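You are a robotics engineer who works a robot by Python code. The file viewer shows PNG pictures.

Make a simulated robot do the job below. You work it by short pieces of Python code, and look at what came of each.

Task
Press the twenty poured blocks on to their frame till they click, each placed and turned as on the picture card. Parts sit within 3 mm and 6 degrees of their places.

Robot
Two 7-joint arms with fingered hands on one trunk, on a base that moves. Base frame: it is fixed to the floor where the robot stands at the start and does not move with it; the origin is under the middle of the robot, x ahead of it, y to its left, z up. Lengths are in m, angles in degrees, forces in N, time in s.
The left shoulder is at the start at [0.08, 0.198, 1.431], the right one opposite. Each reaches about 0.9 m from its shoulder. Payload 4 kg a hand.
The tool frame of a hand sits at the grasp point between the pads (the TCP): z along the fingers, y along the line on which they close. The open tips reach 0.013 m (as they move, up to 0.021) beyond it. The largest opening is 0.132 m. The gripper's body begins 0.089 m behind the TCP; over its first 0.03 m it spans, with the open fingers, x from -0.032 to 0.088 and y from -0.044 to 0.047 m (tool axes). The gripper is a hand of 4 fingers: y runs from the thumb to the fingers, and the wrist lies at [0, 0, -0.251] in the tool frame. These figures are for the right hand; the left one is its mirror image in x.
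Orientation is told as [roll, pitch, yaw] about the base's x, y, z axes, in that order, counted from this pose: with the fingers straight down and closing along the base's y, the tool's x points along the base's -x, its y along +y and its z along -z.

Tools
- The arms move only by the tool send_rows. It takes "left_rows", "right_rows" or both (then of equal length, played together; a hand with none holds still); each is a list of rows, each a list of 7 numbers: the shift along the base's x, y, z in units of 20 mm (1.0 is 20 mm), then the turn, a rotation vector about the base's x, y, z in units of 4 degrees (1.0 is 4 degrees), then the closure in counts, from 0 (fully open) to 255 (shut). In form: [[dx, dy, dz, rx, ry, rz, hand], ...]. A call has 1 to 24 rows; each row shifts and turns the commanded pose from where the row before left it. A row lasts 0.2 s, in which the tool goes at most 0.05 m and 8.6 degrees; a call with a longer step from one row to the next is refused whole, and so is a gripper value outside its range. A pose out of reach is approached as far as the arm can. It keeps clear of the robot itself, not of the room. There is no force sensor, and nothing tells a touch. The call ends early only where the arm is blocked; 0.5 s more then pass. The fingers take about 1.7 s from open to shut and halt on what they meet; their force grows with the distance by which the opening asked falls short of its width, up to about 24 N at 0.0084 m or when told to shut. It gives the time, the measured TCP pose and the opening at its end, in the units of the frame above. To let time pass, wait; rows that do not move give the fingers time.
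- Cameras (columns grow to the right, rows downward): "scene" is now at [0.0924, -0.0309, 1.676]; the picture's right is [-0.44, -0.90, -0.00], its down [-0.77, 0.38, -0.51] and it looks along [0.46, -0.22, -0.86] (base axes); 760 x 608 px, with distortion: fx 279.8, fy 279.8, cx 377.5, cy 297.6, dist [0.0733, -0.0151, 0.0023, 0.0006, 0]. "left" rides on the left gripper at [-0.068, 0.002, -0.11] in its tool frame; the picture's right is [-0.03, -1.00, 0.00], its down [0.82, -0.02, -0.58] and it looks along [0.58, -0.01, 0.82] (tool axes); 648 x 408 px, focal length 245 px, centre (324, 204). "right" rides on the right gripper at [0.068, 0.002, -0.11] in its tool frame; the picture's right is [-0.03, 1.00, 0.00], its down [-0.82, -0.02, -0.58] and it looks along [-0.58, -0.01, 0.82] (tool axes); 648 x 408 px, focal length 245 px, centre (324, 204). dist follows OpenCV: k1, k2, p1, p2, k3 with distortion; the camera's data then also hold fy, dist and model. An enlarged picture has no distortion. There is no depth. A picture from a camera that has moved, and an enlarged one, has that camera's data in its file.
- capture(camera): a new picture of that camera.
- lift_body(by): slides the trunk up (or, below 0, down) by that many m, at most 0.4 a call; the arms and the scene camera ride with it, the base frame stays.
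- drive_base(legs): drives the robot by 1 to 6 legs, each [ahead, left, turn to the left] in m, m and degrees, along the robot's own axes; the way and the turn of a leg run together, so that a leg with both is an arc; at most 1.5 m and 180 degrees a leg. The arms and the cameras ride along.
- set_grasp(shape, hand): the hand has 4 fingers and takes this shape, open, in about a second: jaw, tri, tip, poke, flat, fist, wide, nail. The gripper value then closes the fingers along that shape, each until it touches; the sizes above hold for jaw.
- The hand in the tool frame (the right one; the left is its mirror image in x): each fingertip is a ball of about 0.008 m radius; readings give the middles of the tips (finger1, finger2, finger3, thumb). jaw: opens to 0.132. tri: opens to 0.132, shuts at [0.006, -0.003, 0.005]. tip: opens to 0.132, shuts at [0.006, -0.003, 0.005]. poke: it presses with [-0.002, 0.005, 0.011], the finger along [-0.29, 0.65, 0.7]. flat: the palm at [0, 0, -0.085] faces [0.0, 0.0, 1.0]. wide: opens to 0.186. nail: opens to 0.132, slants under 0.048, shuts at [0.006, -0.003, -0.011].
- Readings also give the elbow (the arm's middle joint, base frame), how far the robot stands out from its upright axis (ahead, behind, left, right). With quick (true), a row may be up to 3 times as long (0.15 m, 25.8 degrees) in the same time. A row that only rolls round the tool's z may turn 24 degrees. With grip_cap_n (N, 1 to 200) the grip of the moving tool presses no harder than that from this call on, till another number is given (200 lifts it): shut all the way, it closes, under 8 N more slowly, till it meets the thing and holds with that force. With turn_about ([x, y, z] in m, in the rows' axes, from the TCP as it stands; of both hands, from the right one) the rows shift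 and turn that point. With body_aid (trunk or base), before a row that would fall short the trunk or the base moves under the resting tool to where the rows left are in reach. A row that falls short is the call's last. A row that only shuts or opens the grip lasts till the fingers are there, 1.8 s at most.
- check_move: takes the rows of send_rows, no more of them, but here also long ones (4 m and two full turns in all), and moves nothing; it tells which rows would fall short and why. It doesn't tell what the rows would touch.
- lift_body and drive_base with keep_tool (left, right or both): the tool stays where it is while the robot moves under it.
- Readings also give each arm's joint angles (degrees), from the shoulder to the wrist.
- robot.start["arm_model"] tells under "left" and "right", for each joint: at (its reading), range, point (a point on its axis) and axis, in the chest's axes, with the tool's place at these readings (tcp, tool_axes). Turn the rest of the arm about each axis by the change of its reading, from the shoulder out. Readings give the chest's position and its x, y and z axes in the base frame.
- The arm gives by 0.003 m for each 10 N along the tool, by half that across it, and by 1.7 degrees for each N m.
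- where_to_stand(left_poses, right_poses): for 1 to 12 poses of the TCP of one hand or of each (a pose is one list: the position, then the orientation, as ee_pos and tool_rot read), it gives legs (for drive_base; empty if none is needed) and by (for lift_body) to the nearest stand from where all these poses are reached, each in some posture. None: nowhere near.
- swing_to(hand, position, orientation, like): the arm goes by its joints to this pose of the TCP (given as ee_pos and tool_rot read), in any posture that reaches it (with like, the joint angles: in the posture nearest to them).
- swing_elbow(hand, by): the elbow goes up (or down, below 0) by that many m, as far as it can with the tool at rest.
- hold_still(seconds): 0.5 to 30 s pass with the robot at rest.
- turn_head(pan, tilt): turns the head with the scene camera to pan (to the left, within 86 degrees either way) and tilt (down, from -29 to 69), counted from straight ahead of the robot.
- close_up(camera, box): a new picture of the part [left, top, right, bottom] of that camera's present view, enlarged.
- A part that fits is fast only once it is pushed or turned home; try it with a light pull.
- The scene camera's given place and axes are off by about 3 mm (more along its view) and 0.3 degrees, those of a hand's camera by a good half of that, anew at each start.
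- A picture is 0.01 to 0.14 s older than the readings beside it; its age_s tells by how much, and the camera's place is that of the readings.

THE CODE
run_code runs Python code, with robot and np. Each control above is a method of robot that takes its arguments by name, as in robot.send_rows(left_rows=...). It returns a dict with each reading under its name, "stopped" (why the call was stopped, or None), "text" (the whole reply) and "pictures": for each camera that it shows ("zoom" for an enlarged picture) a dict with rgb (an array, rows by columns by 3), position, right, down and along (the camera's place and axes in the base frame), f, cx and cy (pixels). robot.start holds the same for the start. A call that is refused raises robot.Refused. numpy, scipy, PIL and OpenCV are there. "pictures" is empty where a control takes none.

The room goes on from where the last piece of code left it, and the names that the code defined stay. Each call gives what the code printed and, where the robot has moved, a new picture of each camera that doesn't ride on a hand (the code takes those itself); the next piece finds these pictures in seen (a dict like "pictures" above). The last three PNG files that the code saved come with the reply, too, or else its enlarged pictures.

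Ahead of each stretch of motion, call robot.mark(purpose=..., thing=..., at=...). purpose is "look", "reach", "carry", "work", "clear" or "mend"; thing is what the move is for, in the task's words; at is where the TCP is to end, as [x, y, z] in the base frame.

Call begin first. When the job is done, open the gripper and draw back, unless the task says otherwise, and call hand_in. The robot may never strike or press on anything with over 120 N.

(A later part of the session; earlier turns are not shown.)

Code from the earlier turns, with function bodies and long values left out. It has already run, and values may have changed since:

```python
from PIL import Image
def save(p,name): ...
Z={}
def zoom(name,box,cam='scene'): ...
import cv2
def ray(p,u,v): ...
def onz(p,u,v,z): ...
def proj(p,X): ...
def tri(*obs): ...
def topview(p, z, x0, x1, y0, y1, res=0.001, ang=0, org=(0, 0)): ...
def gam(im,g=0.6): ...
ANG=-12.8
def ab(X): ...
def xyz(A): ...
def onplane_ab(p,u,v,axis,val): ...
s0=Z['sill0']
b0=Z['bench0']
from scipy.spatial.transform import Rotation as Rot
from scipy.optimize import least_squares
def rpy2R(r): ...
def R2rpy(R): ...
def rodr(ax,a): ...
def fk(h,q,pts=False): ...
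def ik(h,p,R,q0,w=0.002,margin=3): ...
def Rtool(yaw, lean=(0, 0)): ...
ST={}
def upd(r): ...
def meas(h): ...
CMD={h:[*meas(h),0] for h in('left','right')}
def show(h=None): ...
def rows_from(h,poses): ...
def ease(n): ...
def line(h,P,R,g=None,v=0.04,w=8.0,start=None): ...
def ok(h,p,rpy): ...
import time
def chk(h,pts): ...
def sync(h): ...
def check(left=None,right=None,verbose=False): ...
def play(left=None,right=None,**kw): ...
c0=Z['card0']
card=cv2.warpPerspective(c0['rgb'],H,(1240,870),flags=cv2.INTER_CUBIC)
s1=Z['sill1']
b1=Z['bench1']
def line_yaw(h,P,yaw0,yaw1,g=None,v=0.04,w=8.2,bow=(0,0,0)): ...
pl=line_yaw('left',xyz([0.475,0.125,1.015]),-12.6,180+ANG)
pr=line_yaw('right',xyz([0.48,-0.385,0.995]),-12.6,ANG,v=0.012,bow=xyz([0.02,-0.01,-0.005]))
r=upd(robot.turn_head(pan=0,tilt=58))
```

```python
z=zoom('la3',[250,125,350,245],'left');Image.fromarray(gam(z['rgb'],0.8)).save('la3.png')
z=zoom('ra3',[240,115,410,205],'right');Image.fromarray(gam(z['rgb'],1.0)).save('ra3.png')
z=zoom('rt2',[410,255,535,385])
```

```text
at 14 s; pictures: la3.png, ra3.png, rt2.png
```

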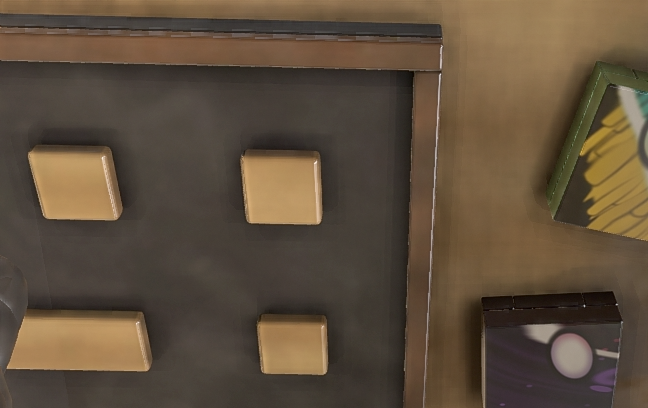

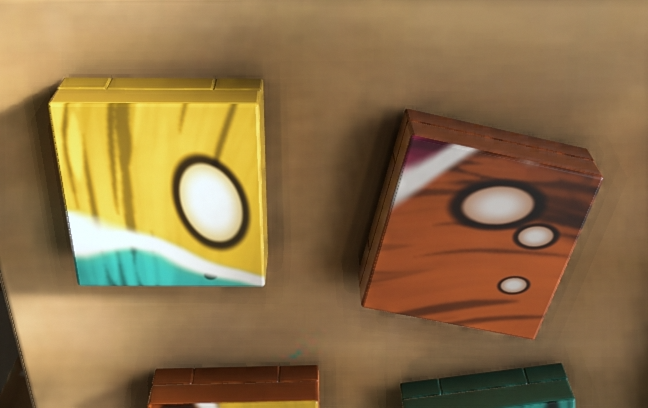

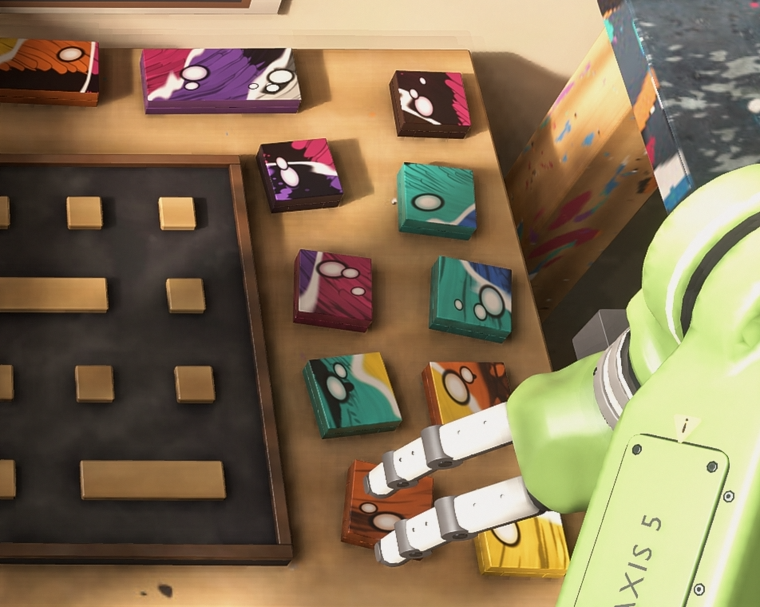

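```python
from scipy.ndimage import map_coordinates, gaussian_filter1d
CELLS={'r1c12':(1,1.5,2),'r1c3':(1,3,1),'r1c4':(1,4,1),'r1c5':(1,5,1),'r1c6':(1,6,1),
'r2c1':(2,1,1),'r2c2':(2,2,1),'r2c3':(2,3,1),'r2c45':(2,4.5,2),'r2c6':(2,6,1),
'r3c1':(3,1,1),'r3c23':(3,2.5,2),'r3c4':(3,4,1),'r3c5':(3,5,1),'r3c6':(3,6,1),
'r4c1':(4,1,1),'r4c2':(4,2,1),'r4c3':(4,3,1),'r4c4':(4,4,1),'r4c56':(4,5.5,2)}
def rz(deg):
    c,s=np.cos(np.radians(deg)),np.sin(np.radians(deg));return np.array([[c,-s,0],[s,c,0],[0,0,1.]])
# model: x (to the back = top of the card), y (to the left)
M=dict(fx=0,fy=0,fyaw=-12.8,zs=0.765,pitch=0.064,stud=0.024,hs=0.006,zb=0.772,blk=0.048,frx=0.,fry=0.)
CAL={c:np.zeros(6) for c in('scene','left','right')}   # mm, deg in camera axes
def cellxy(k,m=None):
    m=m or M;r,c,n=CELLS[k];return np.array([m['fx'],m['fy'],0])+rz(m['fyaw'])@np.array([(2.5-r)*m['pitch'],(3.5-c)*m['pitch'],0])
def campose(p,cal,grp=None):
    R=np.array([p['right'],p['down'],p['along']]).T;U,_,Vt=np.linalg.svd(R);R=U@Vt
    o=np.array(p['position'])+R@cal[:3]*1e-3;R=R@Rot.from_rotvec(np.radians(cal[3:])).as_matrix()
    if grp is not None:
        o=o+grp[:3]*1e-3;R=Rot.from_rotvec(np.radians(grp[3:])).as_matrix()@R
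    return o,R
GRP={}
def cor(p):
    o,R=campose(p,CAL[p['cam']],GRP.get(p.get('grp')));q=dict(p);q.update(position=o,right=R[:,0],down=R[:,1],along=R[:,2],cx=p['cx']-0.5,cy=p['cy']-0.5);return q
for n,c,g in [('fr2','scene','s2'),('rt2','scene','s2'),('lt2','scene','s2'),('card2','scene','s2'),('la1','left','l2'),('la2','left','l2'),('la3','left','l2'),('ra1','right','r2'),('ra2','right','r2'),('ra3','right','r2'),
  ('fr0','scene','s0'),('rt0','scene','s0'),('lt0','scene','s0'),('card0','scene','s0'),('rr0','right','r0'),('lt1','scene','s1'),('rt1','scene','s1')]:
    Z[n]['cam']=c;Z[n]['grp']=g
f2=Z['fr2']
for nm,a,o in [('r4c1',(88,437),(Z['la1'],251,120)),('r4c2',(194,436),(Z['la1'],149,118)),('r3c1',(96,334),(Z['la1'],257,199)),('r2c1',(107,241),(Z['la1'],261,261))]:
    X,e=tri((f2,*a),o);print(nm,ab(X),np.round(e,4))
for nm,o1,o2 in [('teal',(Z['rt2'],427,202),(Z['ra1'],286,333)),('r3c1',(Z['rt2'],337,388),(Z['ra1'],397,214)),('r4c2',(Z['rt2'],455,386),(Z['ra1'],286,216)),('r4c3',(Z['rt2'],387,521),(Z['ra1'],381,98)),('rimNR',(Z['rt2'],292,558),(Z['ra1'],484,54))]:
    X,e=tri(o1,o2);print(nm,ab(X),np.round(e,4))
P=[onz(f2,*uv,0.765) for uv in [(602,158),(107,241),(194,436),(620,337),(310,156)]];print(ab(np.array(P)))
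```

```text
r4c1 [0.5475 0.0783 0.7342] [0.0018 0.0018]
r4c2 [0.5446 0.0123 0.7423] [0.0006 0.0006]
r3c1 [0.6118 0.0795 0.7422] [0.0021 0.0021]
r2c1 [0.6758 0.0793 0.7466] [0.0029 0.0029]
teal [ 0.7375 -0.4179  0.7597] [0.0061 0.0061]
r3c1 [ 0.5922 -0.3339  0.7672] [0.0043 0.0043]
r4c2 [ 0.5954 -0.4089  0.764 ] [0.0055 0.0055]
r4c3 [ 0.5053 -0.351   0.7718] [0.0027 0.0027]
rimNR [ 0.4877 -0.2956  0.7571] [0.002 0.002]
[[ 0.7286 -0.2468  0.765 ]
 [ 0.6641  0.0731  0.765 ]
 [ 0.5357  0.0094  0.765 ]
 [ 0.6005 -0.2463  0.765 ]
 [ 0.7285 -0.0542  0.765 ]]
at 14 s; pictures: none, as the robot has not moved
```

```python
def rect(cx,cy,yaw,hx,hy,z):
    return np.array([cx,cy,z])+np.array([[hx,hy,0],[hx,-hy,0],[-hx,-hy,0],[-hx,hy,0]])@rz(yaw).T
def studrect(k,m=None,dz=0,shrink=0):
    m=m or M;c=cellxy(k,m);n=CELLS[k][2]
    return rect(c[0],c[1],m['fyaw'],m['stud']/2-shrink,(m['stud']+(n-1)*m['pitch'])/2-shrink,m['zs']+dz)
c=xyz([0.6325,-0.0865,0]);M.update(fx=c[0],fy=c[1],fyaw=-12.8,zs=0.762)
def blobs(p):
    im=cv2.GaussianBlur(p['rgb'],(0,0),1).astype(float)
    s=(im[...,0]-im[...,2])/(im.sum(-1)+30)
    m=((s>0.11)&(im[...,0]>60)).astype(np.uint8)|((im[...,0]>215)&(im[...,0]-im[...,2]>25)).astype(np.uint8)
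    n,lab,st,cen=cv2.connectedComponentsWithStats(m);return st[1:],cen[1:]
PT=[]
for n in ['fr2','la1','la2','ra2','fr0','rr0','lt0','rt0','rt1']:
    p=Z[n];st,cen=blobs(p);q=cor(p);got=[]
    for k in CELLS:
        uv=proj(q,studrect(k));A=cv2.contourArea(uv.astype(np.float32));c=uv.mean(0)
        d=np.linalg.norm(cen-c,axis=1)+1e3*((st[:,4]<0.85*A)|(st[:,4]>1.5*A));j=d.argmin()
        if d[j]<np.sqrt(A/(1 if CELLS[k][2]==1 else 3.7))*0.9 and CELLS[k][2]==1: PT.append((n,k,cen[j]));got.append((k,(cen[j]-c).round(0).tolist()))
    print(n,got)
```

```text
fr2 [('r1c3', [0.0, -1.0]), ('r1c4', [1.0, -1.0]), ('r1c5', [1.0, -1.0]), ('r1c6', [1.0, -0.0]), ('r2c1', [-0.0, -1.0]), ('r2c2', [-0.0, -1.0]), ('r2c3', [-0.0, -1.0]), ('r2c6', [1.0, -1.0]), ('r3c1', [-1.0, -0.0]), ('r3c4', [-0.0, -0.0]), ('r3c5', [0.0, -0.0]), ('r3c6', [1.0, -1.0]), ('r4c2', [-1.0, 0.0]), ('r4c3', [-1.0, 0.0]), ('r4c4', [-1.0, 0.0])]
la1 [('r1c3', [19.0, -4.0]), ('r2c1', [14.0, -2.0]), ('r2c2', [14.0, -3.0]), ('r3c1', [15.0, -3.0]), ('r4c1', [17.0, -4.0]), ('r4c2', [18.0, -3.0])]
la2 [('r2c1', [14.0, -2.0]), ('r2c2', [15.0, -2.0]), ('r3c1', [16.0, -2.0]), ('r4c1', [17.0, -3.0]), ('r4c2', [18.0, -3.0])]
ra2 [('r3c6', [-5.0, 15.0])]
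fr0 [('r1c3', [4.0, 2.0]), ('r1c4', [4.0, 1.0]), ('r1c5', [4.0, 2.0]), ('r1c6', [4.0, 2.0]), ('r2c1', [4.0, 2.0]), ('r2c2', [4.0, 2.0]), ('r2c3', [4.0, 2.0]), ('r2c6', [4.0, 2.0]), ('r3c1', [3.0, 2.0]), ('r3c4', [4.0, 2.0]), ('r3c5', [4.0, 2.0]), ('r3c6', [4.0, 2.0]), ('r4c1', [3.0, 3.0]), ('r4c2', [3.0, 3.0]), ('r4c3', [4.0, 2.0]), ('r4c4', [4.0, 2.0])]
rr0 [('r1c3', [4.0, -7.0]), ('r1c4', [5.0, -6.0]), ('r1c5', [6.0, -7.0]), ('r1c6', [7.0, -7.0]), ('r2c6', [6.0, -7.0]), ('r3c4', [4.0, -6.0]), ('r3c5', [6.0, -6.0]), ('r3c6', [7.0, -6.0])]
lt0 [('r1c3', [5.0, 2.0]), ('r2c1', [4.0, 2.0]), ('r2c2', [4.0, 3.0]), ('r2c3', [4.0, 2.0]), ('r3c1', [4.0, 3.0]), ('r4c1', [1.0, 5.0]), ('r4c2', [4.0, 3.0]), ('r4c3', [4.0, 3.0])]
rt0 [('r1c4', [8.0, 1.0]), ('r1c5', [5.0, 2.0]), ('r1c6', [5.0, 2.0]), ('r2c6', [5.0, 2.0]), ('r3c4', [4.0, 2.0]), ('r3c5', [5.0, 2.0]), ('r3c6', [5.0, 2.0]), ('r4c4', [4.0, 2.0])]
rt1 [('r1c4', [4.0, 5.0]), ('r1c5', [4.0, 5.0]), ('r1c6', [4.0, 5.0]), ('r2c6', [4.0, 5.0]), ('r3c5', [4.0, 6.0]), ('r3c6', [4.0, 5.0]), ('r4c4', [4.0, 2.0])]
at 14 s; pictures: none, as the robot has not moved
```

```python
PT=[t for t in PT if not (t[0]=='ra2' or (t[0]=='lt0' and t[1]=='r4c1') or (t[0] in('rt0','rt1') and t[1] in('r1c4','r4c4')) or (t[0]=='la1' and t[1]=='r1c3'))]
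PT+=[('ra2',k,np.array(uv)) for k,uv in []]
# tie points: centres of the big paint cells on blocks (same top height)
TIE={'tealc':[('rt2',427,202),('ra1',286,333),('rt0',447,221),('rt1',426,186),('rr0',169,276)],
'r3c1c':[('rt2',337,388),('ra1',397,214),('rt0',396,418),('rt1',411,383)],
'r4c2c':[('rt2',455,386),('ra1',286,216),('rt0',509,392),('rt1',506,339)],
'r4c3c':[('rt2',387,521),('ra1',381,98),('rt0',468,532),('rt1',494,479),('rr0',278,110)],
'yelc':[('ra1',259,96),('rt0',579,511),('rt1',584,440),('rr0',194,93)],
'r4c4c':[('lt1',356,266),('la1',398,278)],
'r4c1c':[('lt1',339,183),('lt0',290,267)]}
TP={k:onz(Z[v[0][0]],v[0][1],v[0][2],0.77)[:2] for k,v in TIE.items()}
SIG={'scene':np.array([3,3,4.5,.35,.35,.35]),'left':np.array([1.7,1.7,2.5,.2,.2,.2]),'right':np.array([1.7,1.7,2.5,.2,.2,.2])}
def gsig(g): return np.array([.4,.4,.4,.08,.08,.08])*(2.0 if g[1:] in('0','1') else 1)
def ba0():
    mk=['fx','fy','fyaw','zs','pitch','zb'];gs=sorted({Z[t[0]]['grp'] for t in PT}|{'s1','r2'});tk=list(TIE)
    x0=np.r_[[M[k] for k in mk],np.concatenate([CAL[c] for c in CAL]),np.zeros(6*len(gs)),np.concatenate([TP[k] for k in tk])]
    def un(x):
        for i,k in enumerate(mk): M[k]=x[i]
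        o=len(mk)
        for c in CAL: CAL[c]=x[o:o+6].copy();o+=6
        for g in gs: GRP[g]=x[o:o+6].copy();o+=6
        for k in tk: TP[k]=x[o:o+2].copy();o+=2
    def f(x):
        un(x);Q={n:cor(Z[n]) for n in Z if 'cam' in Z[n]};r=[]
        for n,k,uv in PT: r.append((proj(Q[n],cellxy(k)+[0,0,M['zs']-0.002])-uv)/1.0)
        for k in tk:
            for n,u,v in TIE[k]: r.append((proj(Q[n],np.r_[TP[k],M['zb']])-[u,v])/1.0)
        for c in CAL: r.append(CAL[c]/SIG[c])
        for g in gs: r.append(GRP[g]/gsig(g))
        return np.concatenate(r)
    s=least_squares(f,x0,x_scale='jac');un(s.x);C=np.linalg.inv(s.jac.T@s.jac);sd=np.sqrt(np.diag(C))
    print('rms',np.sqrt(np.mean(s.fun**2)),'max',np.abs(s.fun).max());print({k:(round(M[k],5),round(sd[i],5)) for i,k in enumerate(mk)});print(CAL);print(GRP);print(ab([M['fx'],M['fy'],0]))
ba0()
```

```text
rms 0.4198560387837612 max 1.4899697488855996
{'fx': (np.float64(0.59816), np.float64(0.00175)), 'fy': (np.float64(-0.21564), np.float64(0.00139)), 'fyaw': (np.float64(-12.74669), np.float64(0.15099)), 'zs': (np.float64(0.75917), np.float64(0.00217)), 'pitch': (np.float64(0.06401), np.float64(0.00023)), 'zb': (np.float64(0.76076), np.float64(0.00206))}
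{'scene': array([-0.8863,  1.0997,  4.3644, -0.1642, -0.507 ,  0.0022]), 'left': array([-1.1713, -0.8775,  2.2794,  0.0948, -0.1044,  0.1004]), 'right': array([ 1.0357,  1.1392, -3.7249, -0.0667,  0.0209, -0.0589])}
{'l2': array([-0.0188, -0.0627, -0.0754, -0.0015,  0.0156, -0.0228]), 'r0': array([-0.5028, -0.1432,  0.3764, -0.0326, -0.0264, -0.0223]), 'r2': array([ 0.1411,  0.0635,  0.0205,  0.0041, -0.0051,  0.0152]), 's0': array([ 0.132 ,  0.0502, -0.2662,  0.0105, -0.0231,  0.019 ]), 's1': array([-0.2485,  0.0005,  0.5426, -0.0198, -0.0414,  0.0783]), 's2': array([ 0.0326,  0.0224, -0.1083,  0.0203,  0.0199, -0.0106])}
[ 0.6311 -0.0778  0.    ]
at 14 s; pictures: none, as the robot has not moved
```

```python
M['pitch']=0.064
def cardtpl(k,res=0.5):
    r,c,n=CELLS[k];sx=184.4/64;sy=186.7/64
    cx=87+69.2+184.4*(c-1)-0.3;cy=86+70.3+186.7*(r-1)
    w=int((48+64*(n-1))/res);h=int(48/res)
    u=(np.arange(w)-(w-1)/2)*res*sx+cx;v=(np.arange(h)-(h-1)/2)*res*sy+cy
    U,V=np.meshgrid(u,v);return cv2.remap(cv2.GaussianBlur(card,(0,0),0.8),U.astype(np.float32),V.astype(np.float32),cv2.INTER_LINEAR)
TPL={k:cardtpl(k) for k in CELLS}
def patch(q,cx,cy,yaw,z,w,h,res=0.0005,img=None,R=None):
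    # picture up = block +x, picture right = block -y
    ly=-(np.arange(w)-(w-1)/2)*res;lx=-(np.arange(h)-(h-1)/2)*res
    LY,LX=np.meshgrid(ly,lx);P=np.stack([LX,LY,0*LX],-1)@(rz(yaw) if R is None else R).T+[cx,cy,z]
    uv=proj(q,P).astype(np.float32)
    return cv2.remap(q['rgb'] if img is None else img,uv[...,0],uv[...,1],cv2.INTER_LINEAR)
def feat(im): return np.log(im.astype(np.float32)+12)
def search(q,k,a,b,yaws,rad=0.02,z=None):
    T=feat(TPL[k][3:-3,3:-3]);c=xyz([a,b,0]);best=(-2,)
    n=int(rad/0.0005)
    for y in yaws:
        I=feat(patch(q,c[0],c[1],y,z or M['zb'],T.shape[1]+2*n,T.shape[0]+2*n))
        m=cv2.matchTemplate(I,T,cv2.TM_CCOEFF_NORMED);j=np.unravel_index(m.argmax(),m.shape)
        if m[j]>best[0]: best=(m[j],y,c+rz(y)@np.array([-(j[0]-n)*0.0005,-(j[1]-n)*0.0005,0]))
    return best
SRC={'r1c12':('lt2',(315,271)),'r3c23':('fr2x',(355,268)),'r2c45':('fr2x',(395,268)),'r4c56':('rt2',(437,270))}
z=zoom('bk2',[290,250,460,300]);z['cam']='scene';z['grp']='s2'
loose=[('lt0',350,162,2),('lt0',558,102,2),('bk2',470,0,2),('rt2',221,76,2),
('rt2',434,98,1),('rt2',302,171,1),('rt2',440,195,1),('rt2',336,283,1),('rt2',475,293,1),('rt2',355,390,1),('rt0',527,397,1),('rt0',470,518,1),('rt0',595,511,1),
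('lt1',235,201,1),('lt1',334,174,1),('lt1',270,299,1),('lt1',367,265,1),('lt1',292,412,1),('la1',387,209,1),('la1',439,107,1)]
BP={}
for n,u,v,sz in loose:
    q=cor(Z[n])
    if n=='bk2': A=ab(onz(cor(Z['rt0']),15,158,M['zb']));A[1]+=0.02
    else: A=ab(onz(q,u,v,M['zb']))
    res=sorted([(*search(q,k,A[0],A[1],np.arange(0,360,6),0.012 if sz==1 else 0.03),k) for k in CELLS if CELLS[k][2]==sz],key=lambda t:-t[0])
    s,y,c,k=res[0];Ac=ab(c);s,y,c=search(q,k,Ac[0],Ac[1],np.arange(y-5,y+5.1,0.5),0.004)
    BP[k]=np.array([c[0],c[1],y]);print(k,n,'score %.2f next %.2f'%(s,res[1][0]),ab(c)[:2],'turn vs frame %.1f'%((y-M['fyaw']+180)%360-180))
print(len(BP))
```

```text
r1c12 lt0 score 0.89 next 0.52 [0.8434 0.1468] turn vs frame 1.7
r3c23 lt0 score 0.92 next 0.47 [0.8576 0.0044] turn vs frame 176.2
r2c45 bk2 score 0.92 next 0.48 [ 0.8534 -0.1347] turn vs frame -2.8
r4c56 rt2 score 0.98 next 0.51 [ 0.8457 -0.2798] turn vs frame 1.2
r3c5 rt2 score 0.98 next 0.52 [ 0.8257 -0.4313] turn vs frame 88.2
r2c6 rt2 score 0.99 next 0.45 [ 0.7624 -0.3284] turn vs frame -83.3
r2c2 rt2 score 0.89 next 0.62 [ 0.7424 -0.421 ] turn vs frame 171.7
r1c6 rt2 score 0.99 next 0.54 [ 0.6705 -0.3382] turn vs frame 171.2
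r1c3 rt2 score 0.99 next 0.45 [ 0.6648 -0.4295] turn vs frame -102.8
r3c1 rt2 score 0.99 next 0.54 [ 0.5949 -0.3393] turn vs frame 97.7
r4c2 rt0 score 0.94 next 0.52 [ 0.5914 -0.4142] turn vs frame 90.7
r4c3 rt0 score 0.81 next 0.50 [ 0.5194 -0.3494] turn vs frame -14.8
r1c4 rt0 score 0.96 next 0.47 [ 0.5057 -0.4264] turn vs frame -91.3
r1c5 lt1 score 0.97 next 0.59 [0.7874 0.2816] turn vs frame -0.8
r4c1 lt1 score 0.97 next 0.49 [0.7754 0.1953] turn vs frame 13.2
r3c4 lt1 score 0.90 next 0.53 [0.6796 0.2653] turn vs frame -97.3
r4c4 lt1 score 0.92 next 0.56 [0.6754 0.1825] turn vs frame -2.8
r2c1 lt1 score 0.96 next 0.52 [0.5783 0.2643] turn vs frame 153.7
r3c6 la1 score 0.96 next 0.59 [0.6066 0.1747] turn vs frame 95.2
r2c3 la1 score 0.94 next 0.57 [0.524  0.1944] turn vs frame 78.2
20
at 14 s; pictures: bk2.png
```

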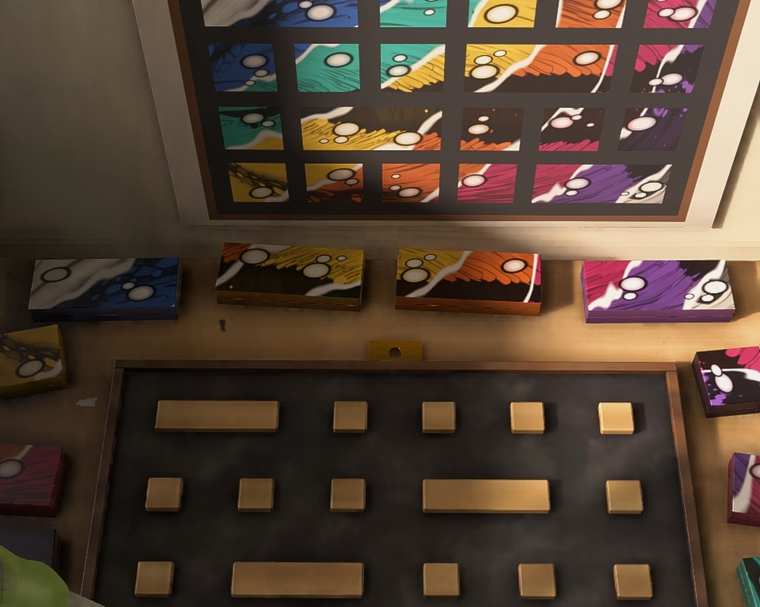

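```python
def drop(q,top,bot,z):
    P=onz(q,*top,z);o,d=ray(q,*bot);t=np.dot(P[:2]-o[:2],d[:2])/np.dot(d[:2],d[:2]);return ab(P),(o+t*d)[2]-z
q=cor(Z['ra3']);print('block',drop(q,(50,101),(64,79),M['zb']),drop(q,(602,180),(588,149),M['zb']))
P=[onz(q,*uv,M['zb']) for uv in [(49,102),(258,103),(263,287),(77,286)]];print([np.linalg.norm(P[i]-P[(i+1)%4]) for i in range(4)])
q=cor(Z['bk2']);print('block',drop(q,(655,308),(654,323),M['zb']),drop(q,(470,298),(470,312),M['zb']))
z=zoom('st2',[385,335,455,391]);z['cam']='scene';z['grp']='s2'
z=zoom('st3',[400,245,470,301]);z['cam']='scene';z['grp']='s2'
z=zoom('st4',[250,245,330,305]);z['cam']='scene';z['grp']='s2';Image.fromarray(gam(z['rgb'],0.6)).save('st4.png')
```

```text
block (array([ 0.4811, -0.4484,  0.7608]), np.float64(-0.014901774659806466)) (array([ 0.5031, -0.3216,  0.7608]), np.float64(-0.01761915956756177))
[np.float64(0.04690078331199785), np.float64(0.04766307598137232), np.float64(0.04723084294052046), np.float64(0.047578110298178544)]
block (array([ 0.8224, -0.2754,  0.7608]), np.float64(-0.018396469590043374)) (array([ 0.8306, -0.135 ,  0.7608]), np.float64(-0.018022315945280587))
at 14 s; pictures: st2.png, st3.png, st4.png
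```

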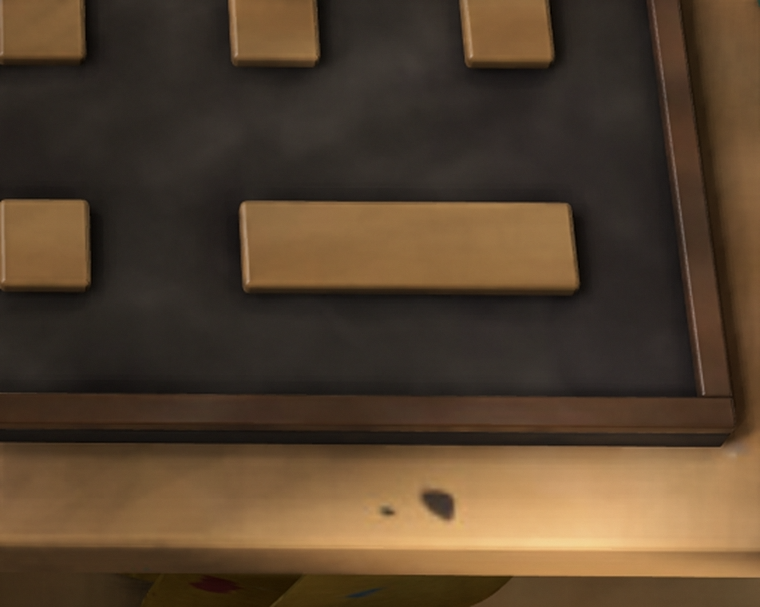

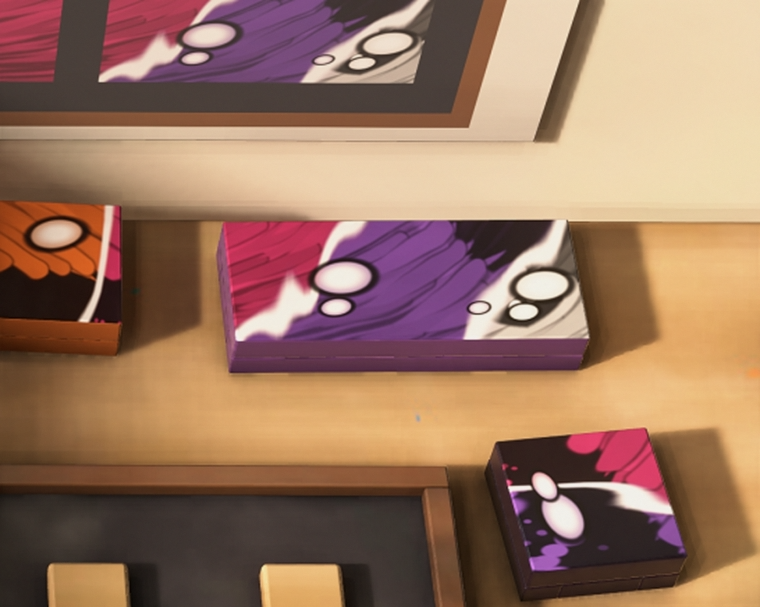

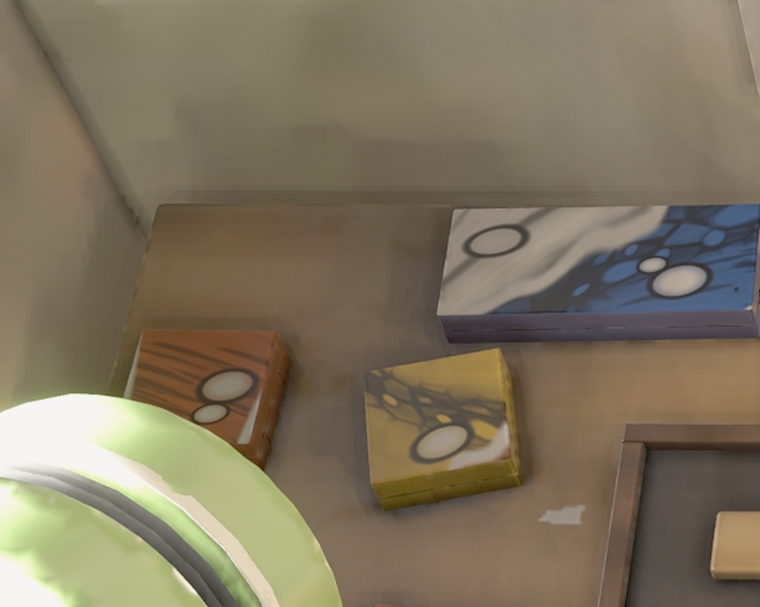

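```python
M.update(th=0.018,stud=0.0245,hs=0.007)
RR=0.0012
OBJ={k:dict(cell=k,p=BP[k].copy(),z=None) for k in CELLS}     # loose blocks: x,y,yaw ; z None -> M['zb']
NRM=np.array([[1,0,0],[0,-1,0],[-1,0,0],[0,1,0.]])
def geom(o):
    # returns centre(top), R, half sizes, height, rounding
    if o.startswith('S:'):
        k=o[2:];n=CELLS[k][2];c=cellxy(k)+[0,0,M['zs']]
        return c,rz(M['fyaw']),np.array([M['stud']/2,(M['stud']+(n-1)*M['pitch'])/2]),M['hs'],RR
    d=OBJ[o];n=CELLS[d['cell']][2];z=M['zb'] if d['z'] is None else (M[d['z']] if isinstance(d['z'],str) else d['z'])
    return np.array([d['p'][0],d['p'][1],z]),d.get('R',None) if d.get('R',None) is not None else rz(d['p'][2]),np.array([M['blk']/2,(M['blk']+(n-1)*M['pitch'])/2]),M['th'],0.0
def edge3(g,e,low):
    c,R,hs,h,rr=g;nl=NRM[e];i=e%2
    n=R@nl;t=R@np.array([-nl[1],nl[0],0]);P=c+n*(hs[i]-rr)-R[:,2]*((h-rr) if low else rr)
    return P,t,n,hs[1-i]
def find_edges(p,o,wmm=2.0,ns=9,mask=None):
    q=cor(p);g=geom(o);stud=o.startswith('S:');im=p['rgb'].astype(np.float32);out=[];Hh,Ww=im.shape[:2]
    for e in range(4):
        P,t,n,L=edge3(g,e,False);v=q['position']-P;facing=np.dot(v,n)/np.linalg.norm(v)
        lows=([True] if facing>0 else [False]) if stud else ([False,True] if facing>0.25 and OBJ[o].get('low',True) else [False])
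        for low in lows:
            P,t,n,L=edge3(g,e,low);nn=int(ns*(1 if L<0.03 else 1.6));s=np.linspace(-1,1,nn)*(L-0.003)
            if stud and low and facing<0.0: continue
            X=P+s[:,None]*t;dep=(X-q['position'])@q['along']
            if dep.min()<0.03: continue
            d=X-q['position'];w=np.cross(t,d);w/=np.linalg.norm(w,axis=1)[:,None];w*=np.sign(w@n if not low else w@(n*facing-g[1][:,2]*0.01+n*0.01-g[1][:,2]*facing*0+0))[:,None] if False else 1
            # outward side in the picture
            uv=proj(q,X);cen=proj(q,g[0]-g[1][:,2]*(g[3] if low else 0));tt=uv[-1]-uv[0];tt/=np.linalg.norm(tt);ni=np.array([-tt[1],tt[0]])
            if np.dot(ni,uv.mean(0)-cen)<0: ni=-ni
            sc=p['f']/dep.mean()*1e-3;uv=uv+ni*g[4]*1e3*sc
            W=max(wmm*sc,2.0);ks=np.arange(-W-2,W+2.01,0.25);al=np.linspace(-1,1,5)*max(1.2*sc,1)
            pts=uv[:,None,None,:]+ks[None,:,None,None]*ni+al[None,None,:,None]*tt
            okk=(pts[...,0].min((1,2))>1)&(pts[...,0].max((1,2))<Ww-2)&(pts[...,1].min((1,2))>1)&(pts[...,1].max((1,2))<Hh-2)
            if mask is not None: okk&=map_coordinates(mask,[pts[...,1],pts[...,0]],order=0,mode='nearest').max((1,2))==0
            if not okk.any(): continue
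            pr=np.stack([map_coordinates(im[...,c],[pts[...,1],pts[...,0]],order=1,mode='nearest') for c in range(3)],-1).mean(2)
            gr=gaussian_filter1d(pr,3,axis=1,order=1)*4
            mag=np.maximum(-gr[...,0],0) if stud else np.linalg.norm(gr,axis=-1)
            for i in np.where(okk)[0]:
                m=mag[i];loc=[j for j in range(8,len(ks)-8) if m[j]>=m[j-1] and m[j]>m[j+1] and m[j]>2.0]
                if not loc: continue
                if stud:
                    mx=max(m[j] for j in loc);j=[j for j in loc if m[j]>0.45*mx][-1]
                    ins=pr[i,max(j-10,0)]
                    if not(ins[0]>1.25*ins[2] or ins[0]>200): continue
                else: j=max(loc,key=lambda j:m[j]*np.exp(-0.5*(ks[j]/W)**2))
                dj=0.5*(m[j-1]-m[j+1])/(m[j-1]-2*m[j]+m[j+1]);u=uv[i]+ni*(ks[j]+dj*0.25)
                out.append((e,low,u[0],u[1],ni[0],ni[1]))
    return np.array(out).reshape(-1,6)
def eres(q,g,E):
    r=np.zeros(len(E))
    for e,low in {(int(a),int(b)) for a,b in E[:,:2]}:
        m=(E[:,0]==e)&(E[:,1]==low);P,t,n,L=edge3(g,e,bool(low))
        X=np.array([P-t*L*0.8,P+t*L*0.8])-q['position'];dep=X@q['along']
        u=X@q['right']/dep*q['f']+q['cx'];v=X@q['down']/dep*q['f']+q['cy']
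        nn=np.array([v[0]-v[1],u[1]-u[0]]);nn/=np.hypot(*nn)
        if nn@E[m][0,4:6]<0: nn=-nn
        r[m]=(E[m,2]-u[0])*nn[0]+(E[m,3]-v[0])*nn[1]-g[4]*q['f']/dep.mean()
    return r
def overlay(n,objs=None,name=None,sc=2,g_=0.75):
    p=Z[n];q=cor(p);im=cv2.resize(gam(p['rgb'],g_),None,fx=sc,fy=sc,interpolation=cv2.INTER_CUBIC)
    for (nn,o),E in OBS.items():
        if nn!=n or not len(E): continue
        r=eres(q,geom(o),E)
        for e,rr in zip(E,r): cv2.circle(im,(int((e[2]+.5)*sc),int((e[3]+.5)*sc)),2,(0,255,0) if abs(rr)<1 else (255,0,0),-1)
    for o in objs or []:
        c,R,hs,h,_=geom(o);P=c+np.array([[hs[0],hs[1],0],[hs[0],-hs[1],0],[-hs[0],-hs[1],0],[-hs[0],hs[1],0]])@R.T
        cv2.polylines(im,[((proj(q,P)+.5)*sc*16).astype(np.int32)],True,(0,255,255),1,cv2.LINE_AA,4)
    Image.fromarray(im).save(name or 'ov_'+n+'.png')
OBS={}
def observe(n,objs,wmm=2.0,mask=None):
    for o in objs:
        E=find_edges(Z[n],o,wmm,mask=mask)
        if len(E)>=8: OBS[(n,o)]=E
        else: OBS.pop((n,o),None)
STUDS=['S:'+k for k in CELLS]
VIEW={'fr2':[s for s in STUDS if s!='S:r4c1'],'bk2':['r1c12','r3c23','r2c45','r4c56'],'rt2':['r4c56','r3c5','r2c6','r2c2','r1c6','r1c3','r3c1'],'st4':['r4c1'],
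'la1':['S:r4c1','S:r4c2','S:r3c1','S:r2c1','S:r2c2','S:r1c12','r2c3','r3c6','r4c4','r4c1'],'la2':['S:r4c3','S:r3c4','S:r3c5','S:r2c6','S:r1c6'],
'ra1':['r1c4','r4c3','r4c2','r3c1','r1c3','r1c6','r2c2','r2c6','r3c5'],'ra2':['S:r4c4','S:r3c4','S:r2c3','S:r1c3'],
'rt0':['r3c5','r2c6','r2c2','r1c6','r1c3','r3c1','r4c2','r4c3','r1c4','r4c56'],'fr0':[s for s in STUDS if s!='S:r4c1'],'lt1':['r1c5','r4c1','r3c4','r4c4','r2c1'],'lt0':['r1c5','r4c1','r1c12','r3c23'],
'rr0':['r3c5','r2c6','r2c2','r1c6','r1c3','r3c1','r4c2','r4c3','r1c4','S:r4c56','S:r3c6','S:r3c5','S:r3c4','S:r2c6','S:r2c45','S:r1c6','S:r1c5','S:r1c4']}
for n,o in VIEW.items(): observe(n,o,2.5)
def ba(mk=('fx','fy','fyaw','zs','zb','th','stud','hs','blk'),cams=('scene','left','right'),shots=None,objs=None,verbose=True,pri=None):
    items=[(n,o,E) for (n,o),E in OBS.items() if shots is None or n in shots]
    gs=sorted({Z[n]['grp'] for n,_,_ in items});os_=sorted({o for _,o,_ in items if not o.startswith('S:')}) if objs is None else list(objs)
    for g in gs: GRP.setdefault(g,np.zeros(6))
    var=[('M',k) for k in mk]+[('C',c,i) for c in cams for i in range(6)]+[('G',g,i) for g in gs for i in range(6)]+[('O',o,i) for o in os_ for i in range(3)]
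    def get(v): return M[v[1]] if v[0]=='M' else {'C':CAL,'G':GRP}[v[0]][v[1]][v[2]] if v[0]!='O' else OBJ[v[1]]['p'][v[2]]
    def put(v,x):
        if v[0]=='M': M[v[1]]=float(x)
        elif v[0]=='O': OBJ[v[1]]['p'][v[2]]=x
        else: {'C':CAL,'G':GRP}[v[0]][v[1]][v[2]]=x
    def step(v): return 1e-3 if v[0] in'CG' or v[1]=='fyaw' or (v[0]=='O' and v[2]==2) else 1e-6
    off=np.cumsum([0]+[len(E) for _,_,E in items])
    def res(sel):
        Q={};G={};o_={}
        for i in sel:
            n,o,E=items[i]
            if n not in Q: Q[n]=cor(Z[n])
            if o not in G: G[o]=geom(o)
            o_[i]=eres(Q[n],G[o],E)
        return o_
    def dep(v):
        return [i for i,(n,o,E) in enumerate(items) if v[0]=='M' or (v[0]=='C' and Z[n]['cam']==v[1]) or (v[0]=='G' and Z[n]['grp']==v[1]) or (v[0]=='O' and o==v[1])]
    deps=[dep(v) for v in var]
    P0=dict(blk=(0.048,0.0004),th=(0.018,0.001),stud=(0.0245,0.002),hs=(0.007,0.003));P0.update(pri or {})
    for it in range(5):
        r0=res(range(len(items)));r=np.concatenate([r0[i] for i in range(len(items))]);J=np.zeros((len(r),len(var)))
        for j,v in enumerate(var):
            x=get(v);put(v,x+step(v));r1=res(deps[j]);put(v,x)
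            for i in deps[j]: J[off[i]:off[i+1],j]=(r1[i]-r0[i])/step(v)
        w=1/(1+(r/0.9)**2)/1.5**2
        A=J.T@(J*w[:,None]);b=-J.T@(w*r)
        for j,v in enumerate(var):
            mu,s=(0,SIG[v[1]][v[2]]) if v[0]=='C' else (0,gsig(v[1])[v[2]]) if v[0]=='G' else P0[v[1]] if v[0]=='M' and v[1] in P0 else (get(v),0.02 if step(v)<1e-4 else 20)
            A[j,j]+=1/s**2;b[j]+=(mu-get(v))/s**2
        dx=np.linalg.solve(A,b)
        for v,d in zip(var,dx): put(v,get(v)+d)
    sd=np.sqrt(np.diag(np.linalg.inv(A)))
    if verbose:
        print('n',len(r),'median |r|',np.median(np.abs(r)).round(2),'inl',np.mean(np.abs(r)<1).round(2))
        print({k:'%.5f(%.5f)'%(M[k],sd[i]) for i,k in enumerate(mk)})
        for c in cams: j=var.index(('C',c,0));print(c,CAL[c].round(2),sd[j:j+6].round(2))
        print('frame ab',ab([M['fx'],M['fy'],0]))
t0=time.time();ba()
for n,o in VIEW.items(): observe(n,o,1.2)
ba();print(time.time()-t0)
overlay('ra1');overlay('la1');overlay('fr2',sc=1)
```

```text
n 4761 median |r| 0.16 inl 0.93
{'fx': '0.59870(0.00121)', 'fy': '-0.21502(0.00117)', 'fyaw': '-12.66066(0.11292)', 'zs': '0.75980(0.00152)', 'zb': '0.75843(0.00155)', 'th': '0.01740(0.00011)', 'stud': '0.02358(0.00008)', 'hs': '0.00654(0.00017)', 'blk': '0.04757(0.00007)'}
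scene [-1.61  2.59  5.9  -0.05 -0.52  0.02] [1.33 1.38 1.63 0.09 0.1  0.12]
left [-1.41 -0.4   1.01  0.08  0.09  0.18] [1.11 1.2  1.63 0.1  0.1  0.11]
right [ 1.47  1.13 -2.94 -0.1   0.07 -0.02] [1.09 1.19 1.61 0.09 0.1  0.11]
frame ab [ 0.6315 -0.077   0.    ]
n 4736 median |r| 0.15 inl 0.95
{'fx': '0.59870(0.00121)', 'fy': '-0.21506(0.00117)', 'fyaw': '-12.65816(0.11275)', 'zs': '0.75980(0.00152)', 'zb': '0.75835(0.00155)', 'th': '0.01734(0.00011)', 'stud': '0.02360(0.00008)', 'hs': '0.00653(0.00016)', 'blk': '0.04760(0.00007)'}
scene [-1.6   2.49  5.94 -0.06 -0.52  0.02] [1.33 1.37 1.63 0.09 0.1  0.12]
left [-1.46 -0.44  0.95  0.07  0.09  0.18] [1.11 1.2  1.63 0.1  0.1  0.11]
right [ 1.44  1.1  -2.94 -0.11  0.07 -0.02] [1.09 1.19 1.61 0.09 0.1  0.11]
frame ab [ 0.6315 -0.0771  0.    ]
23.388394832611084
at 14 s; pictures: ov_ra1.png, ov_la1.png, ov_fr2.png
```

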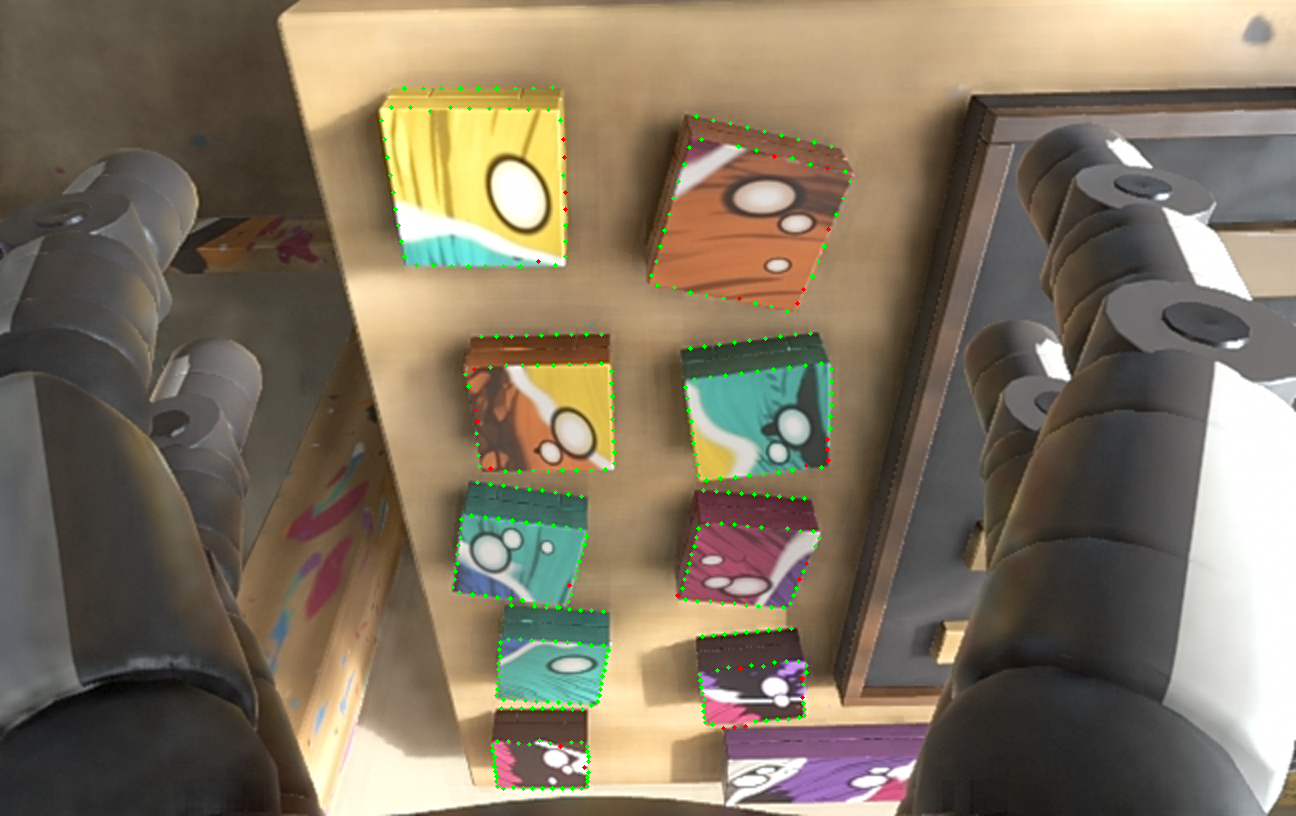

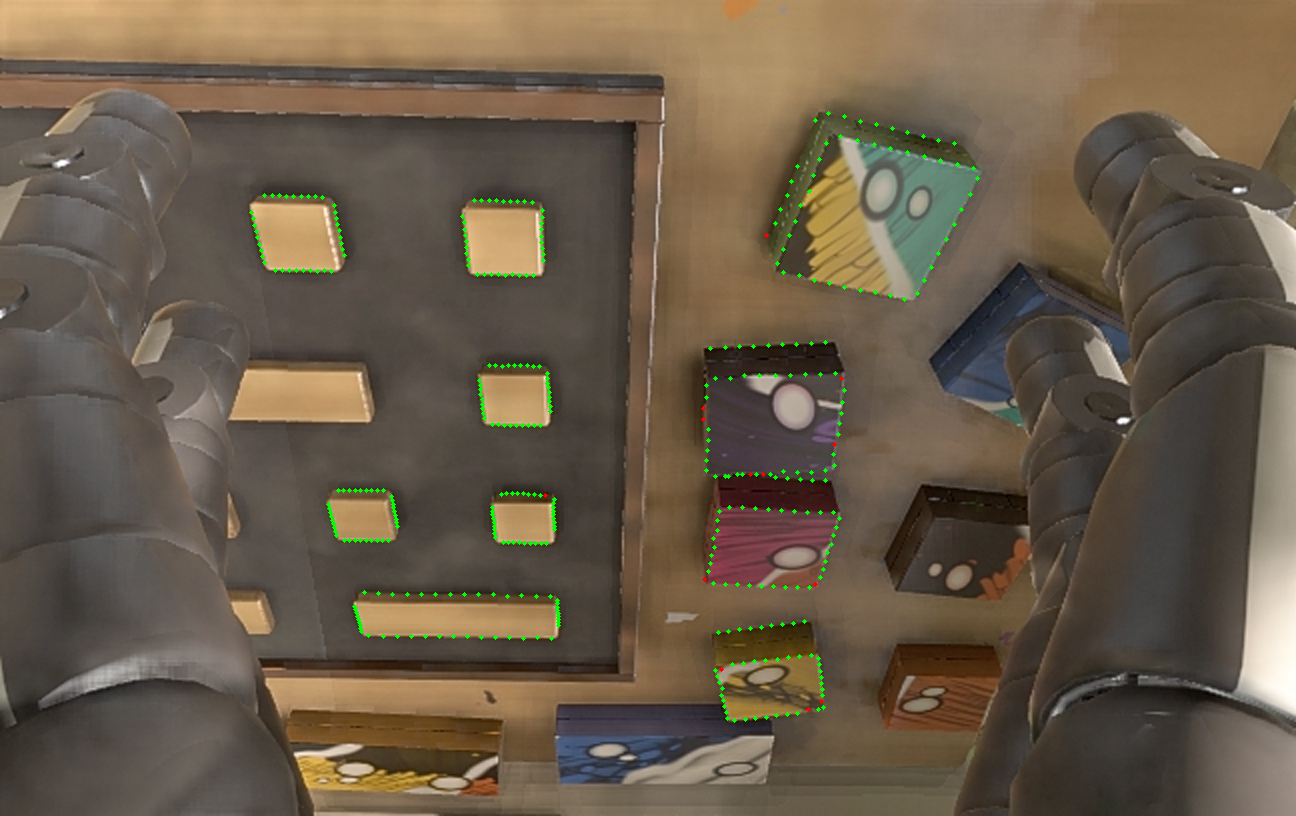

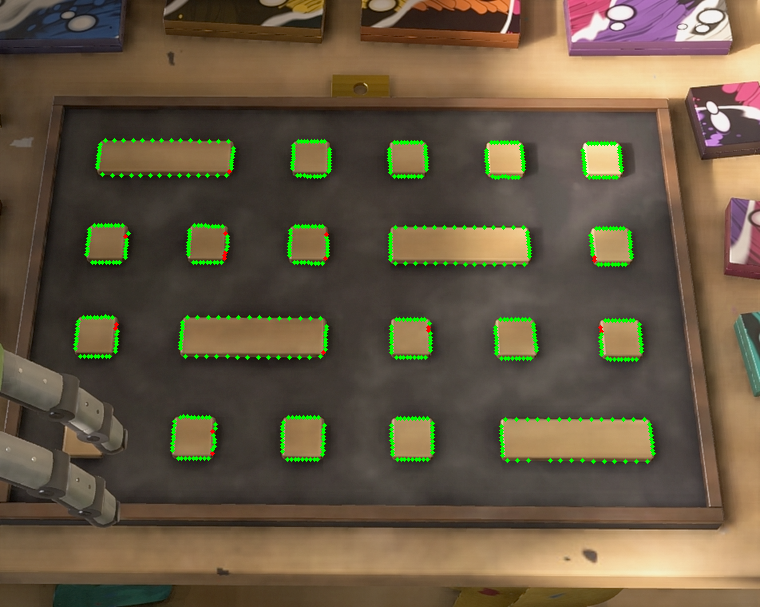

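```python
for n,g in [('card1','s1'),('sill0','s0'),('sill1','s1'),('bench0','s0'),('bench1','s1')]: Z[n]['cam']='scene';Z[n]['grp']=g
C=lambda n:cor(Z[n])
zt=M['zb']-0.018
print('table back',ab(onz(C('st4'),160,205,zt)),ab(onz(C('st4'),400,205,zt)),ab(onz(C('st3'),700,222,zt)),ab(onz(C('rt2'),470,51,zt)),'left edge',ab(onz(C('st4'),112,385,zt)))
for n,o in dict(cardBR=((C('card0'),698,408),(C('card1'),720,362),(C('st3'),535,141)),cardBL=((C('card0'),119,512),(C('bk2'),181,227)),cardTR=((C('card0'),742,39),(C('card1'),690,76)),cardTL=((C('card0'),8,154),(C('card1'),13,293)),
  reveal=((C('sill0'),353,207),(C('sill1'),272,174)),sillcorner=((C('sill0'),436,172),(C('sill1'),388,97)),silllow=((C('sill0'),453,195),(C('sill1'),423,120)),bench=((C('bench0'),118,101),(C('bench1'),78,139))).items():
    X,e=tri(*o);print(n,ab(X),np.round(e,4))
print('corner line',[onplane_ab(C('st4'),*uv,0,0.905) for uv in [(140,230),(20,10)]])
sc=robot.capture(camera='scene')['pictures']['scene'];sc['cam']='scene';sc['grp']='s2';Z['sc2']=sc
print('bench corner',tri((C('bench0'),118,101),(C('sc2'),517,231)),'sill',ab(tri((C('sill0'),436,172),(C('sc2'),238,215))[0]))
print('bench edge',ab(onz(C('rt2'),612,0,0.91)),ab(onz(C('rt2'),692,188,0.91)))
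for k,d in OBJ.items(): print(k,ab([*d['p'][:2],0])[:2],round((d['p'][2]-M['fyaw']+180)%360-180,1),'->',ab(cellxy(k))[:2])
import matplotlib;matplotlib.use('Agg');import matplotlib.pyplot as plt
def layout():
    fig,ax=plt.subplots(figsize=(13,8))
    for k,d in OBJ.items():
        if k not in CELLS: continue
        n=CELLS[k][2];P=ab(rect(*d['p'],0.024,0.024+0.032*(n-1),0));ax.fill(-P[:,1],P[:,0],alpha=.4);c=P.mean(0);ax.text(-c[1],c[0],k+'\n%d'%round((d['p'][2]-M['fyaw']+180)%360-180),ha='center',va='center')
        c=cellxy(k);P=ab(rect(c[0],c[1],M['fyaw'],0.024,0.024+0.032*(n-1),0));ax.fill(-P[:,1],P[:,0],fill=False);c=P.mean(0);ax.text(-c[1],c[0],k,ha='center',va='center')
    ax.axhline(0.9,c='k');ax.axvline(-0.33,c='k');ax.axvline(-0.275,c='k',ls=':');ax.axvline(0.51,c='k',ls=':');ax.set_aspect('equal');ax.grid();plt.tight_layout();fig.savefig('layout.png',dpi=90);plt.close()
layout()
```

```text
table back [0.8831 0.3208 0.7404] [0.8838 0.2314 0.7404] [ 0.886  -0.3844  0.7404] [ 0.8847 -0.4765  0.7404] left edge [0.8016 0.3203 0.7404]
cardBR [ 0.9028 -0.3278  0.7609] [0.0006 0.0003 0.0003]
cardBL [0.8983 0.0933 0.7638] [0.0011 0.0011]
cardTR [ 0.9074 -0.3288  1.0585] [0.0005 0.0005]
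cardTL [0.9122 0.0936 1.0551] [0.0004 0.0004]
reveal [0.8028 0.3451 1.0154] [0.0001 0.0001]
sillcorner [0.8347 0.2923 1.0061] [0.0004 0.0004]
silllow [0.8272 0.2869 0.9877] [0.0003 0.0003]
bench [ 0.8899 -0.5008  0.9045] [0.0001 0.0001]
corner line [array([0.905 , 0.3478, 0.697 ]), array([0.905 , 0.3477, 0.8216])]
bench corner (array([ 0.7447, -0.6728,  0.9171]), [np.float64(0.001418678992159979), np.float64(0.0014186789921600887)]) sill [0.8222 0.2868 1.0181]
bench edge [ 0.7904 -0.4872  0.91  ] [ 0.6533 -0.4964  0.91  ]
r1c12 [0.8458 0.1481] 1.6 -> [0.7272 0.0512]
r1c3 [ 0.6666 -0.4288] -103.0 -> [ 0.7274 -0.0448]
r1c4 [ 0.507  -0.4255] -91.5 -> [ 0.7275 -0.1088]
r1c5 [0.7893 0.2825] -0.5 -> [ 0.7277 -0.1728]
r1c6 [ 0.6724 -0.3373] 171.4 -> [ 0.7279 -0.2368]
r2c1 [0.5798 0.2654] 153.7 -> [0.6631 0.083 ]
r2c2 [ 0.744  -0.4206] 171.4 -> [0.6632 0.019 ]
r2c3 [0.5255 0.1964] 77.7 -> [ 0.6634 -0.045 ]
r2c45 [ 0.8559 -0.1334] -3.0 -> [ 0.6636 -0.141 ]
r2c6 [ 0.7644 -0.3273] -83.4 -> [ 0.6639 -0.237 ]
r3c1 [ 0.5964 -0.3384] 97.3 -> [0.5991 0.0828]
r3c23 [0.8597 0.0049] 176.3 -> [ 0.5993 -0.0131]
r3c4 [0.6818 0.2665] -97.0 -> [ 0.5995 -0.1091]
r3c5 [ 0.8275 -0.4314] 87.6 -> [ 0.5997 -0.1731]
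r3c6 [0.6096 0.1758] 94.8 -> [ 0.5999 -0.2371]
r4c1 [0.7777 0.1964] 13.2 -> [0.5351 0.0827]
r4c2 [ 0.5925 -0.4133] 90.0 -> [0.5352 0.0187]
r4c3 [ 0.521  -0.3487] -14.0 -> [ 0.5354 -0.0453]
r4c4 [0.6771 0.1837] -3.1 -> [ 0.5355 -0.1093]
r4c56 [ 0.8477 -0.2791] 0.7 -> [ 0.5358 -0.2053]
Traceback (most recent call last):
  File "code26", line 14, in <module>
    import matplotlib;matplotlib.use('Agg');import matplotlib.pyplot as plt
    ^^^^^^^^^^^^^^^^^
ModuleNotFoundError: No module named 'matplotlib'
at 14 s; pictures: none, as the robot has not moved
```

```python
def chestT():
    return np.array(ST['chest position']),np.array(ST['chest axes']).T
def armpts(h):
    t,R=chestT();T,RR_,P=fk(h,ST[h+'_joint angles'],True);return P@R.T+t,R@T+t
def wristview(h,name):
    P,T=armpts(h);W=P[5]
    s=robot.capture(camera='scene')['pictures']['scene'];s['cam']='scene';u,v=proj(cor(s),W)
    z=zoom(name,[u-90,v-65,u+110,v+95] if h=='left' else [u-110,v-65,u+90,v+95]);z['cam']='scene';q=cor(z);im=gam(z['rgb'],1.0).copy()
    pts=[P[3],P[4],W,P[6],T];uv=proj(q,np.array(pts)).astype(int)
    for a,b in zip(uv[:-1],uv[1:]): cv2.line(im,tuple(map(int,a)),tuple(map(int,b)),(255,0,0),1)
    d=np.linalg.norm(W-q['position']);e1=np.cross(W-q['position'],[0,0,1]);e1/=np.linalg.norm(e1);e2=np.cross(e1,(W-q['position'])/d)
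    for r in [0.04,0.05,0.06]:
        c=proj(q,W+r*(np.cos(np.linspace(0,6.3,60))[:,None]*e1+np.sin(np.linspace(0,6.3,60))[:,None]*e2));cv2.polylines(im,[c.astype(np.int32)],True,(0,0,255),1)
    Image.fromarray(im).save(name+'.png');print(h,'wrist',ab(W),'model tcp err',T-meas(h)[0])
wristview('left','wl');wristview('right','wr')
```

```text
left wrist [0.4726 0.1227 1.1245] model tcp err [-0.0019  0.0009  0.0011]
right wrist [ 0.4791 -0.3878  1.1046] model tcp err [-0.0017  0.0012  0.0004]
at 14 s; pictures: wl.png, wr.png
```

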